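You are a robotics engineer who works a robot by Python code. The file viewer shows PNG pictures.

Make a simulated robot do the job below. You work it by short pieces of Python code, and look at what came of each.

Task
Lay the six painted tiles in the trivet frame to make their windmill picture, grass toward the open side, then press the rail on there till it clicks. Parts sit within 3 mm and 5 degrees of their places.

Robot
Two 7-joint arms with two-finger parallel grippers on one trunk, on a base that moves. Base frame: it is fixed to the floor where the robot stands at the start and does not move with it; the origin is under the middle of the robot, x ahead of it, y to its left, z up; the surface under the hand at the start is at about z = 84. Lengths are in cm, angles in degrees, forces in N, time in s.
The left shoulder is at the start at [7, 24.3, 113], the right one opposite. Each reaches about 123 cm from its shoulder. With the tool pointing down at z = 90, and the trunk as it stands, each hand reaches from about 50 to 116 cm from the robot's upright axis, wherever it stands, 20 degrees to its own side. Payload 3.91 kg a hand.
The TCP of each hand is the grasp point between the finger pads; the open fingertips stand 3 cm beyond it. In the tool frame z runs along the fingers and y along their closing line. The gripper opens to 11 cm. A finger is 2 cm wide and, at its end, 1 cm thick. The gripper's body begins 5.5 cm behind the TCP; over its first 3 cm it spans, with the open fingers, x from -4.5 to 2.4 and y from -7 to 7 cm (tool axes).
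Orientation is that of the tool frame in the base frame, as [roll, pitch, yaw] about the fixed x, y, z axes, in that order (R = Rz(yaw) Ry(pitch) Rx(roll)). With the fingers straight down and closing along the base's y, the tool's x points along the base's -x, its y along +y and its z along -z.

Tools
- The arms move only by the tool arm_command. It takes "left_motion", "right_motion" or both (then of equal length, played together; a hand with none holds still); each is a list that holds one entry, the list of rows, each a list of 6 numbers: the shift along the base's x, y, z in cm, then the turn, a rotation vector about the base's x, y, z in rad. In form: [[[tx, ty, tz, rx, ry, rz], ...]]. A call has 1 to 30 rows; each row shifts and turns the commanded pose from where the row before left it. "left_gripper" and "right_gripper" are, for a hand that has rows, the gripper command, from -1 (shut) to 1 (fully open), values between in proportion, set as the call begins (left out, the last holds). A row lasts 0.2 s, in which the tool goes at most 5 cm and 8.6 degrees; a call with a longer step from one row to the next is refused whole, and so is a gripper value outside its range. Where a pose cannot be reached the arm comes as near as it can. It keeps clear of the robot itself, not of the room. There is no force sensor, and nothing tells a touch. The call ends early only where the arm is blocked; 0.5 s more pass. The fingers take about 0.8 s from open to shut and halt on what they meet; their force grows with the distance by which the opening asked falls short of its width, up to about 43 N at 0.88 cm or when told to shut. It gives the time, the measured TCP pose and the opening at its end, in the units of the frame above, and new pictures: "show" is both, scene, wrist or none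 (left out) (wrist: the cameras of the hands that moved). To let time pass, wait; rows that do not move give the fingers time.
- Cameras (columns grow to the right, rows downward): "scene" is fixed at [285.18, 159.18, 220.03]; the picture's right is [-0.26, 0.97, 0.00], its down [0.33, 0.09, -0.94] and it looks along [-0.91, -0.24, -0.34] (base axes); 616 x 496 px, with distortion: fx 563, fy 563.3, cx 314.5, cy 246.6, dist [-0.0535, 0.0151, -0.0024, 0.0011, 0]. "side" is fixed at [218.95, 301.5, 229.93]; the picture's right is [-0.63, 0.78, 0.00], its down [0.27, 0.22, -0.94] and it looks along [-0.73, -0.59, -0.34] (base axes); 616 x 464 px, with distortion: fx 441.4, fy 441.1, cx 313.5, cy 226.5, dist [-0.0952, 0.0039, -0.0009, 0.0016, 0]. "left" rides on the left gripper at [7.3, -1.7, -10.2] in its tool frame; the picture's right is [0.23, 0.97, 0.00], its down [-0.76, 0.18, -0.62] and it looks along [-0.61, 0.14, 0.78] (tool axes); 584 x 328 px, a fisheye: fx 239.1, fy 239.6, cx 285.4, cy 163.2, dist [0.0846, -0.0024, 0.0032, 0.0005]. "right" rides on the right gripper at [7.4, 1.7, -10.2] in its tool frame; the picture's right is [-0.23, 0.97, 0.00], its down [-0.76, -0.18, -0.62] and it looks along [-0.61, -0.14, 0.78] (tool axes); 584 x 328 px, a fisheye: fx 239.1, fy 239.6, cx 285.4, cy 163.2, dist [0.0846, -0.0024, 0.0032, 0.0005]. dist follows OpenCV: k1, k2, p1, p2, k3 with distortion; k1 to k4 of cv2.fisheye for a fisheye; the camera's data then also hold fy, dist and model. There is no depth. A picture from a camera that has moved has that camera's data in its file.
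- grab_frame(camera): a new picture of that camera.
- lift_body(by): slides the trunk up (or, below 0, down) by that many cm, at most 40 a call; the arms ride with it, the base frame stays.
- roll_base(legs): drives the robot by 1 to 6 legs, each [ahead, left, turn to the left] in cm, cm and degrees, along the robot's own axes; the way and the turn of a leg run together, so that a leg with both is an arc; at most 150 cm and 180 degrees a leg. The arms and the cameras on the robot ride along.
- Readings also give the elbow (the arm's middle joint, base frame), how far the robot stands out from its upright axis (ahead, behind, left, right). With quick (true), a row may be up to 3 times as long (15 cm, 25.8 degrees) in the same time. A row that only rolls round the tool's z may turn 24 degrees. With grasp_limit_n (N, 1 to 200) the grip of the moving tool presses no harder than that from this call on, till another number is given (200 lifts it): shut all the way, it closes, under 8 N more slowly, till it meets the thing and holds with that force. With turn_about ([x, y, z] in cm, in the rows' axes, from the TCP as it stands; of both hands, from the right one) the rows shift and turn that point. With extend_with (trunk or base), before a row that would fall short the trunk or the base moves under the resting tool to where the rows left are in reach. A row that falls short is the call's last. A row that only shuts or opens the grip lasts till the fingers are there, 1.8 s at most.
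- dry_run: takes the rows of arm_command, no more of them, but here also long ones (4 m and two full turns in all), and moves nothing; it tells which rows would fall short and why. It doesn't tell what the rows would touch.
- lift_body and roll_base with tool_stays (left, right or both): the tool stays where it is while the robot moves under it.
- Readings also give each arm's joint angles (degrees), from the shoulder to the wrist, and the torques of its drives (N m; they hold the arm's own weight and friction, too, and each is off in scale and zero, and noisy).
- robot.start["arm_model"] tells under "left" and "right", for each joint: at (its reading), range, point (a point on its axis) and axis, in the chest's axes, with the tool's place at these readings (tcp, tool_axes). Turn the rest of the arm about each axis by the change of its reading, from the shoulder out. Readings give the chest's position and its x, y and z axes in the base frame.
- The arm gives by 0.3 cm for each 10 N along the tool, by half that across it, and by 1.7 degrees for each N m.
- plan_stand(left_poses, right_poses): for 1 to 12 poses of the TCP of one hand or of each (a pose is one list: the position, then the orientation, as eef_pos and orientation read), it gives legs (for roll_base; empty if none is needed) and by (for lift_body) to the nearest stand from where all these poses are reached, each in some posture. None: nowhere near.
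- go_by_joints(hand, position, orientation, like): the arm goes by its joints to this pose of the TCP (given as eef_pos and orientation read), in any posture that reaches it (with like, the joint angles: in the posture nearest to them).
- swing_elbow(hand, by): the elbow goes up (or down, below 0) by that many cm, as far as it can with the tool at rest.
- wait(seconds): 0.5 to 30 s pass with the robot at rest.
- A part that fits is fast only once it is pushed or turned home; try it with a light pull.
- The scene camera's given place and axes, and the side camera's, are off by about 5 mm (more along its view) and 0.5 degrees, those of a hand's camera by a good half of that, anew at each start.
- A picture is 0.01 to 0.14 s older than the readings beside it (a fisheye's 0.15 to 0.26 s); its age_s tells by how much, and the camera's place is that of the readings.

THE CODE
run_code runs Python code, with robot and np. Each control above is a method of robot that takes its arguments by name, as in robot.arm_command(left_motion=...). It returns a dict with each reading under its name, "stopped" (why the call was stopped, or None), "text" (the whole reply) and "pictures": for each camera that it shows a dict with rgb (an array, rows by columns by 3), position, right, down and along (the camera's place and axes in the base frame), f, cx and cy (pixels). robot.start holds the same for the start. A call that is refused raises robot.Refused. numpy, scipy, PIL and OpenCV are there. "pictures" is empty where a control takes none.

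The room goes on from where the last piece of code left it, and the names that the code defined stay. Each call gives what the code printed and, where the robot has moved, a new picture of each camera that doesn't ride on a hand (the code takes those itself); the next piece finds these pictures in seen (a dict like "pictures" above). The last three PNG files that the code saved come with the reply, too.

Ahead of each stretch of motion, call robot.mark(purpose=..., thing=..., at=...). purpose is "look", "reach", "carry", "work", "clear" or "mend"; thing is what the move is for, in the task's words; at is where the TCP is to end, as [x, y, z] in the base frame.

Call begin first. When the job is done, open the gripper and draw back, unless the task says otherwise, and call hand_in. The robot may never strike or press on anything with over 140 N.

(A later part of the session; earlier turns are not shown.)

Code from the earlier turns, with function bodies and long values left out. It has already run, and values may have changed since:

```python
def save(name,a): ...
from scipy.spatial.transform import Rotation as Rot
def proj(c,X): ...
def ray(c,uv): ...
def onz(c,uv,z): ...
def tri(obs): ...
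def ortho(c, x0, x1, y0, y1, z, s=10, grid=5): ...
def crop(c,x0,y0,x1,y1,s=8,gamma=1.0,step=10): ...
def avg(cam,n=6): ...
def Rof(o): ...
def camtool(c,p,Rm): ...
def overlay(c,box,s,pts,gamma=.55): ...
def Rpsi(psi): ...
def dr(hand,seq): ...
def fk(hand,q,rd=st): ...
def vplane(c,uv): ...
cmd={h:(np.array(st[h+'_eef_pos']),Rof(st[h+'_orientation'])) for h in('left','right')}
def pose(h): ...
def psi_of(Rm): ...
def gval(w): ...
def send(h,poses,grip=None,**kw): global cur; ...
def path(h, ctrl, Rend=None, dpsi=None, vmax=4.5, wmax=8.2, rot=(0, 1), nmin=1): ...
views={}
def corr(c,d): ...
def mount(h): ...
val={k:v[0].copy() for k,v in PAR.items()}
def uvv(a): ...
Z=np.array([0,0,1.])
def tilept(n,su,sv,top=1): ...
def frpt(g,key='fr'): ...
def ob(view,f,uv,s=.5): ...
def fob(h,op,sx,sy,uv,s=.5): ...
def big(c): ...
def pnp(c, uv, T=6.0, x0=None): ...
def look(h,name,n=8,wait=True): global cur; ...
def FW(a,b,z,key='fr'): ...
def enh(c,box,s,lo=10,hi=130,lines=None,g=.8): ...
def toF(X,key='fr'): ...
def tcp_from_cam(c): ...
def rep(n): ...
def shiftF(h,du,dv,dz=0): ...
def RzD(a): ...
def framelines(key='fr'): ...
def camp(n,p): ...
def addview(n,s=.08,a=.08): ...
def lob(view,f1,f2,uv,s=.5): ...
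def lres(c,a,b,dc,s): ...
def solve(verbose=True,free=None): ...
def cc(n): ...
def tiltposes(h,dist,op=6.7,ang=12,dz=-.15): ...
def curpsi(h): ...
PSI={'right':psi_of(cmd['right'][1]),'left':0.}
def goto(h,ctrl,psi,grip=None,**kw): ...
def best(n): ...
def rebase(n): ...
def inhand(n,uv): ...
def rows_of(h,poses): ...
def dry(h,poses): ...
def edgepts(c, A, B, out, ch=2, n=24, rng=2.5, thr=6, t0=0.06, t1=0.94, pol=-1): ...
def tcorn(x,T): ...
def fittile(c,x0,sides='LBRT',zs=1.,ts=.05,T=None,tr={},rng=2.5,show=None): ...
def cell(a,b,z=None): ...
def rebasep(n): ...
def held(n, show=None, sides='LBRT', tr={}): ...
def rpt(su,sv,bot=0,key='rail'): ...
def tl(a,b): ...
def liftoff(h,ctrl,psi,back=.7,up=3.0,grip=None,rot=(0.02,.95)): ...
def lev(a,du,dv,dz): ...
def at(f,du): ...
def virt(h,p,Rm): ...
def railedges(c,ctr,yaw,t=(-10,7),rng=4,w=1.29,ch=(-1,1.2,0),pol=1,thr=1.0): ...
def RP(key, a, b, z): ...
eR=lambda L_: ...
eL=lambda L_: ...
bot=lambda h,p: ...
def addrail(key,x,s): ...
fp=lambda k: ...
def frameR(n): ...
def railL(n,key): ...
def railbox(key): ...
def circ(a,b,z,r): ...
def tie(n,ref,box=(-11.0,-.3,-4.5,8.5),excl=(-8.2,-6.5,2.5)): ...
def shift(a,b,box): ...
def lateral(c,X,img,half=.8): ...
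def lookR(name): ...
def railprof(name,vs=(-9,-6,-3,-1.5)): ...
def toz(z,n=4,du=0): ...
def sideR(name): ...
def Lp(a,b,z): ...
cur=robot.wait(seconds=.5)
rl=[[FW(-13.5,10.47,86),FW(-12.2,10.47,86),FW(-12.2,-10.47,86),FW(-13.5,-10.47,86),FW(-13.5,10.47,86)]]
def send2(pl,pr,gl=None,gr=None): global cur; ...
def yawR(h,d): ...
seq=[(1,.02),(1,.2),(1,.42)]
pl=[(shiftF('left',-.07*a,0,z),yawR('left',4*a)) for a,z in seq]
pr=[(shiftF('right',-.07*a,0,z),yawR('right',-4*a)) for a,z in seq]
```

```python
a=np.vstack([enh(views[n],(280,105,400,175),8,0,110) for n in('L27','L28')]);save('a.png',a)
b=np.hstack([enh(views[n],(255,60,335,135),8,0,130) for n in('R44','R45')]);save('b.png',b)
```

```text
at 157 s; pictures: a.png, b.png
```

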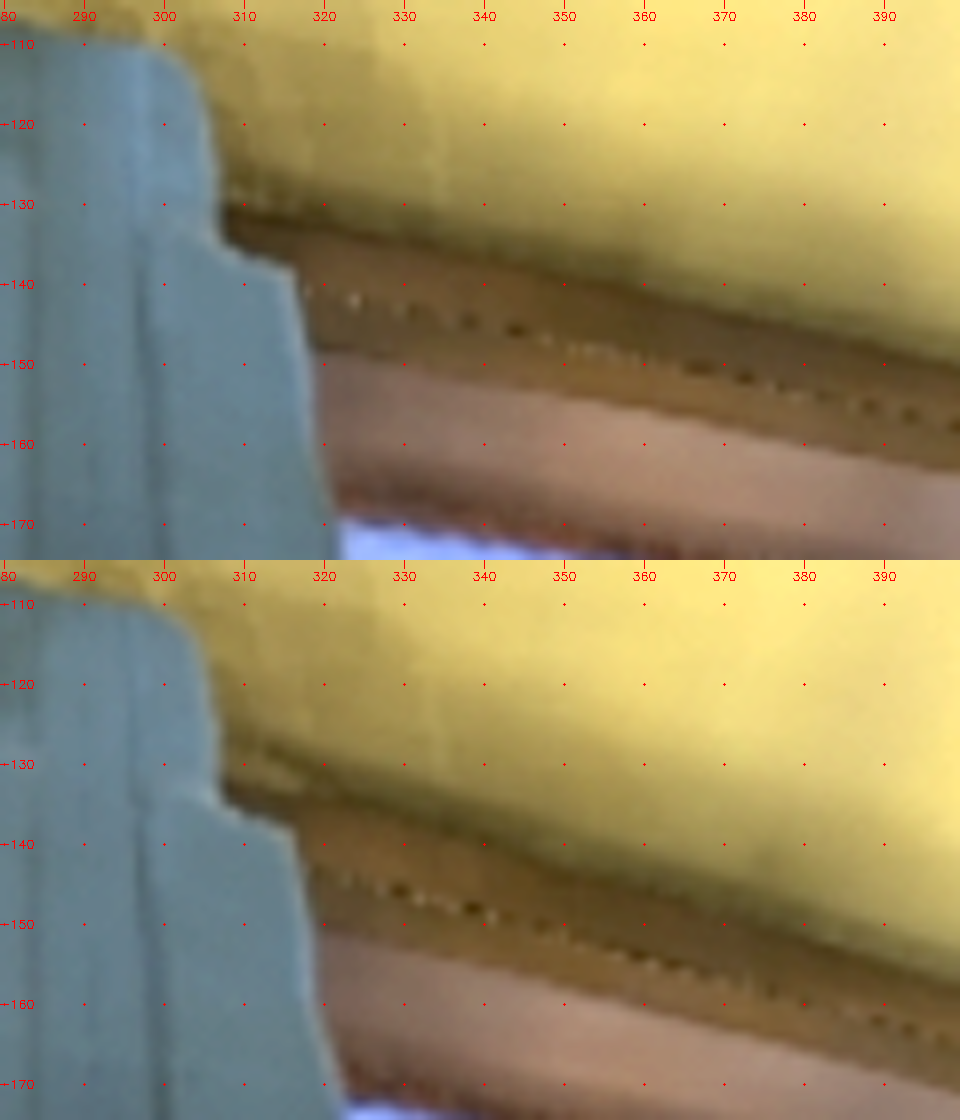

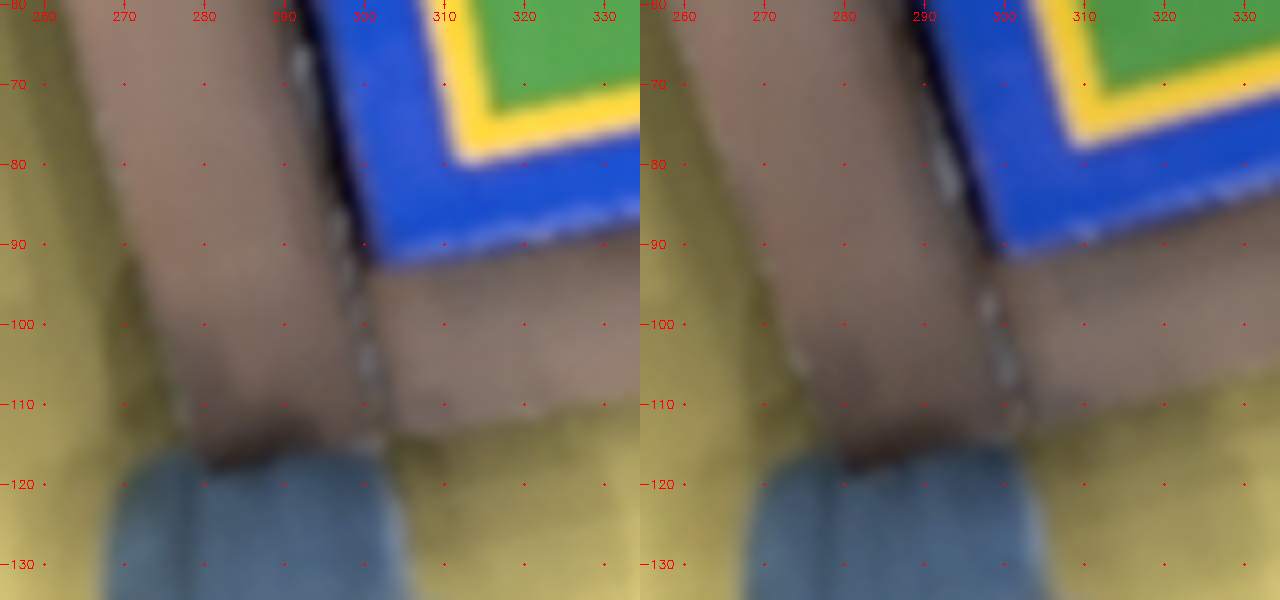

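```python
pl=[(shiftF('left',0,0,z),cmd['left'][1]) for z in(-.25,-.42)]
pr=[(shiftF('right',0,0,z),cmd['right'][1]) for z in(-.25,-.42)]
# plan the retreat first
def retreat(h,s,start):
    u,v=uvv(val['fr'][2]);keep=cmd[h];cmd[h]=(start,keep[1])
    end=start+(2*u if h=='right' else -2*u)+s*4.5*v+15*Z
    ps=path(h,[start+s*1.5*v+3*Z,end],nmin=6,vmax=4.0);cmd[h]=keep;return ps
u_,v_=uvv(val['fr'][2])
ol=[(pl[-1][0]+d*v_+z*Z,cmd['left'][1]) for d,z in((.5,0),(1.4,.1))]
orr=[(pr[-1][0]-d*v_+z*Z,cmd['right'][1]) for d,z in((.5,0),(1.4,.1))]
rl_=retreat('left',1,ol[-1][0]);rr_=retreat('right',-1,orr[-1][0])
print(len(rl_),len(rr_),rl_[-1][0],rr_[-1][0])
d=robot.dry_run(left_motion=[rows_of('left',pl+ol+rl_)],right_motion=[rows_of('right',pr+orr+rr_)]);print(d['text'][:600])
```

```text
6 6 [ 43.41  40.54 103.43] [ 57.11   8.93 103.55]
every row is in reach
at 157 s; pictures: scene, side
```

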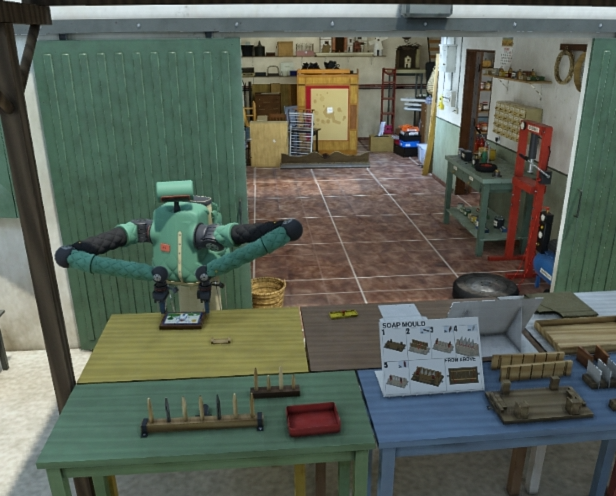

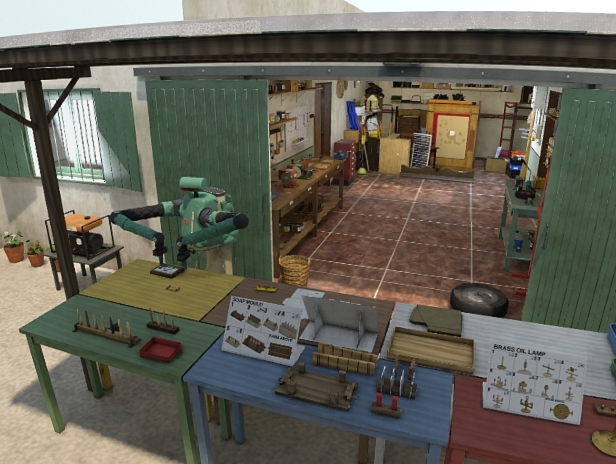

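```python
def retreat(h,s,start):
    u,v=uvv(val['fr'][2]);keep=cmd[h];cmd[h]=(start,keep[1])
    end=start+(2*u if h=='right' else -2*u)+s*7*v+13.5*Z
    ps=path(h,[start+s*1.5*v+3*Z,end],nmin=6,vmax=4.0);cmd[h]=keep;return ps
rl_=retreat('left',1,ol[-1][0]);rr_=retreat('right',-1,orr[-1][0])
d=robot.dry_run(left_motion=[rows_of('left',pl+ol+rl_)],right_motion=[rows_of('right',pr+orr+rr_)]);print(d['text'][:600],len(rl_),len(rr_))
assert 'every row is in reach' in d['text'] and len(rl_)==len(rr_)
robot.mark(purpose='clear',thing='rail',at=[float(x) for x in rl_[-1][0]])
r=send2(pl+ol,pr+orr)
assert not r['stopped']
r=send2(rl_,rr_,1,1)
cL=look('left','L29');cR=look('right','R46',wait=False)
print(cur['left_opening'],cur['right_opening'])
save('a.png',big(cR));save('b.png',big(cL))
```

```text
every row is in reach 6 6
left t 158.5 F [-13.37  12.59  88.54] errF [0.05 0.09 0.11] [-0.28  0.41 -0.01] open 0.01 [19.15, 26.36, 14.35, 1.39, -0.09, -0.18, 0.01] 
right t 158.5 F [-13.42 -12.73  88.33] errF [ 0.17  0.02 -0.22] [-0.1  -0.02 -0.24] open 0.0 [43.62, 1.39, 17.79, 0.22, 0.22, -0.22, 0.02] 
left t 160.8 F [-15.24  19.77 102.03] errF [0.18 0.28 0.1 ] [-0.12  0.26  0.09] open 10.95 [11.23, 37.7, 14.02, -1.2, 0.0, -0.08, 0.04] 
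right t 160.8 F [-11.66 -19.63 101.91] errF [-0.07  0.12 -0.14] [-0.14  0.17 -0.14] open 10.98 [44.77, -0.32, 18.71, -2.07, 0.19, -0.42, -0.11] 
L29 tcp [ 42.76  43.24 102.03] [179.9, 0.0, 111.0] cam in tool [  7.36  -1.93 -10.12] [-0.606, 0.1437, 0.7823]
R46 tcp [ 57.74   6.63 101.9 ] [-179.8, 0.1, 102.9] cam in tool [  7.35   1.64 -10.55] [-0.6053, -0.142, 0.7833]
10.95 10.98
at 161 s; pictures: scene, side, a.png, b.png
```

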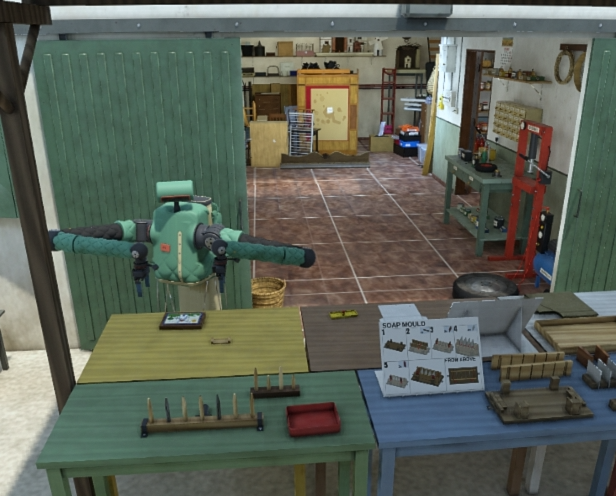

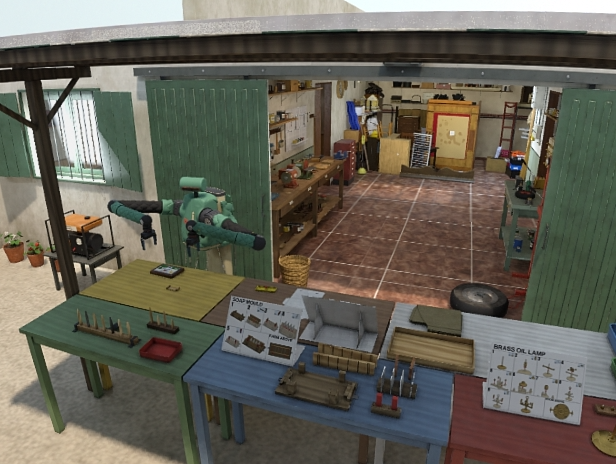

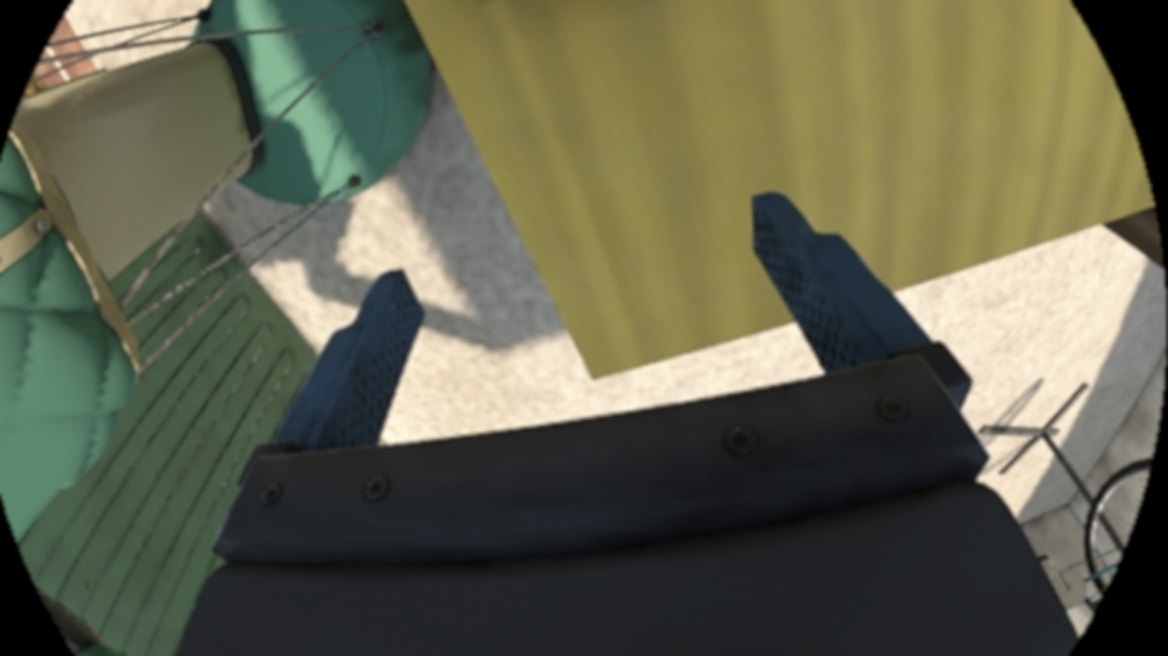

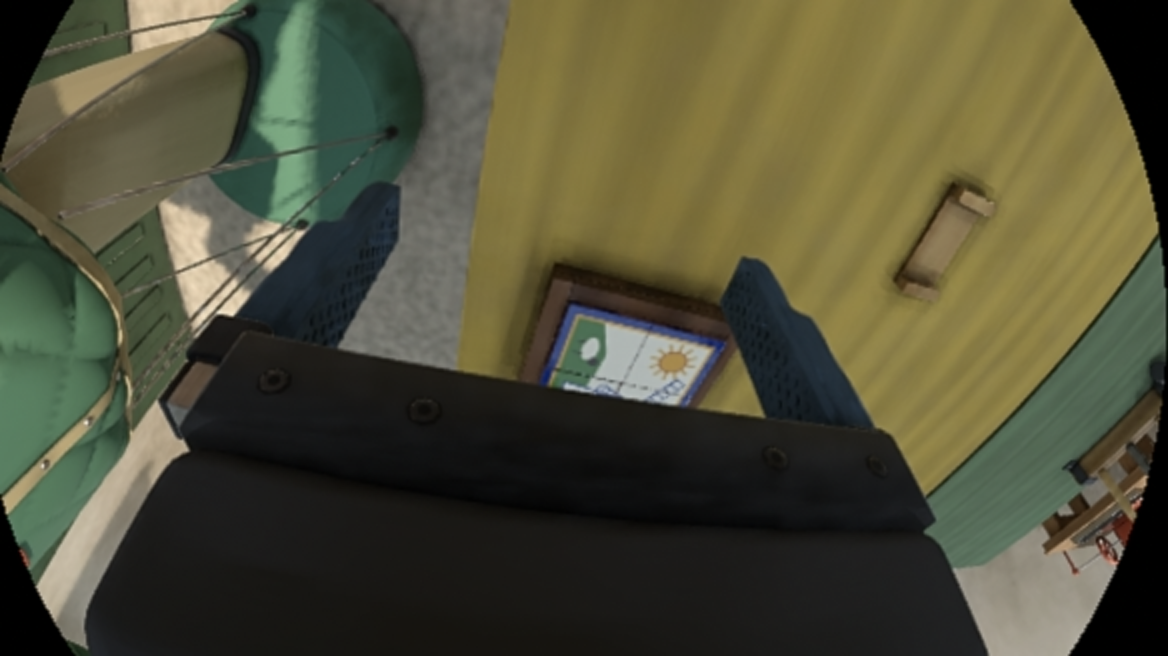

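```python
save('a.png',enh(views['L29'],(250,120,380,215),8,0,170))
s=avg('scene',10);s2=avg('side',10)
save('b.png',np.hstack([enh(s,(150,300,220,340),10,0,220)[:400],enh(s2,(135,250,205,290),10,0,220)[:400]]))
```

```text
at 161 s; pictures: a.png, b.png
```

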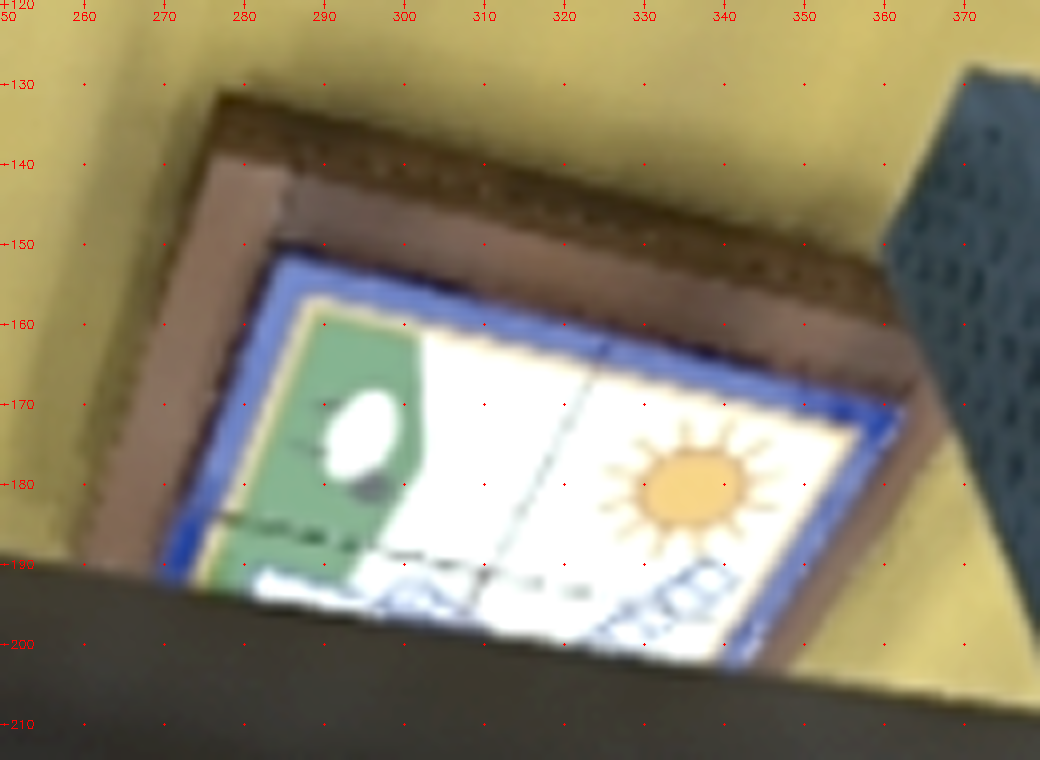

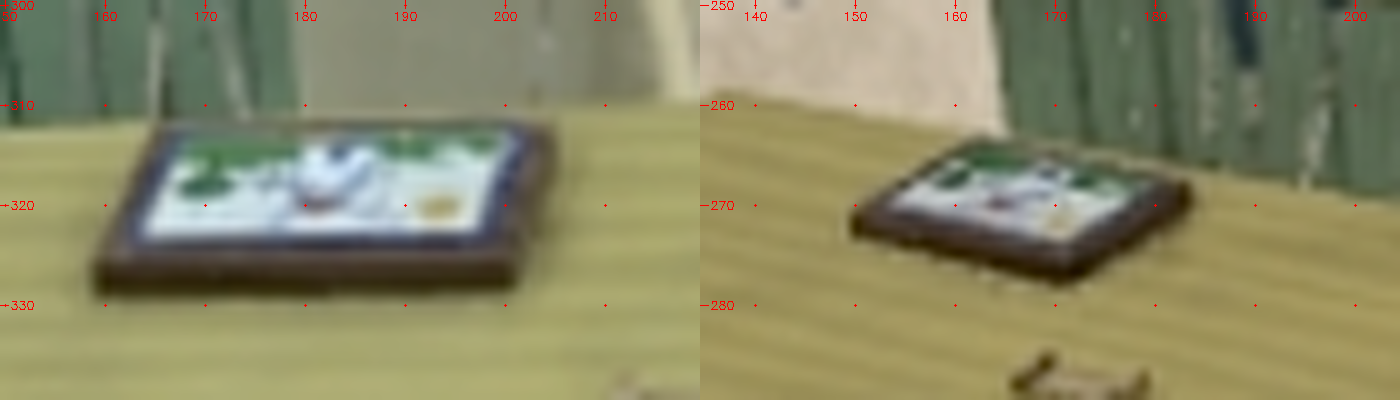

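Request:
hand_in()

```text
Handed in.
```

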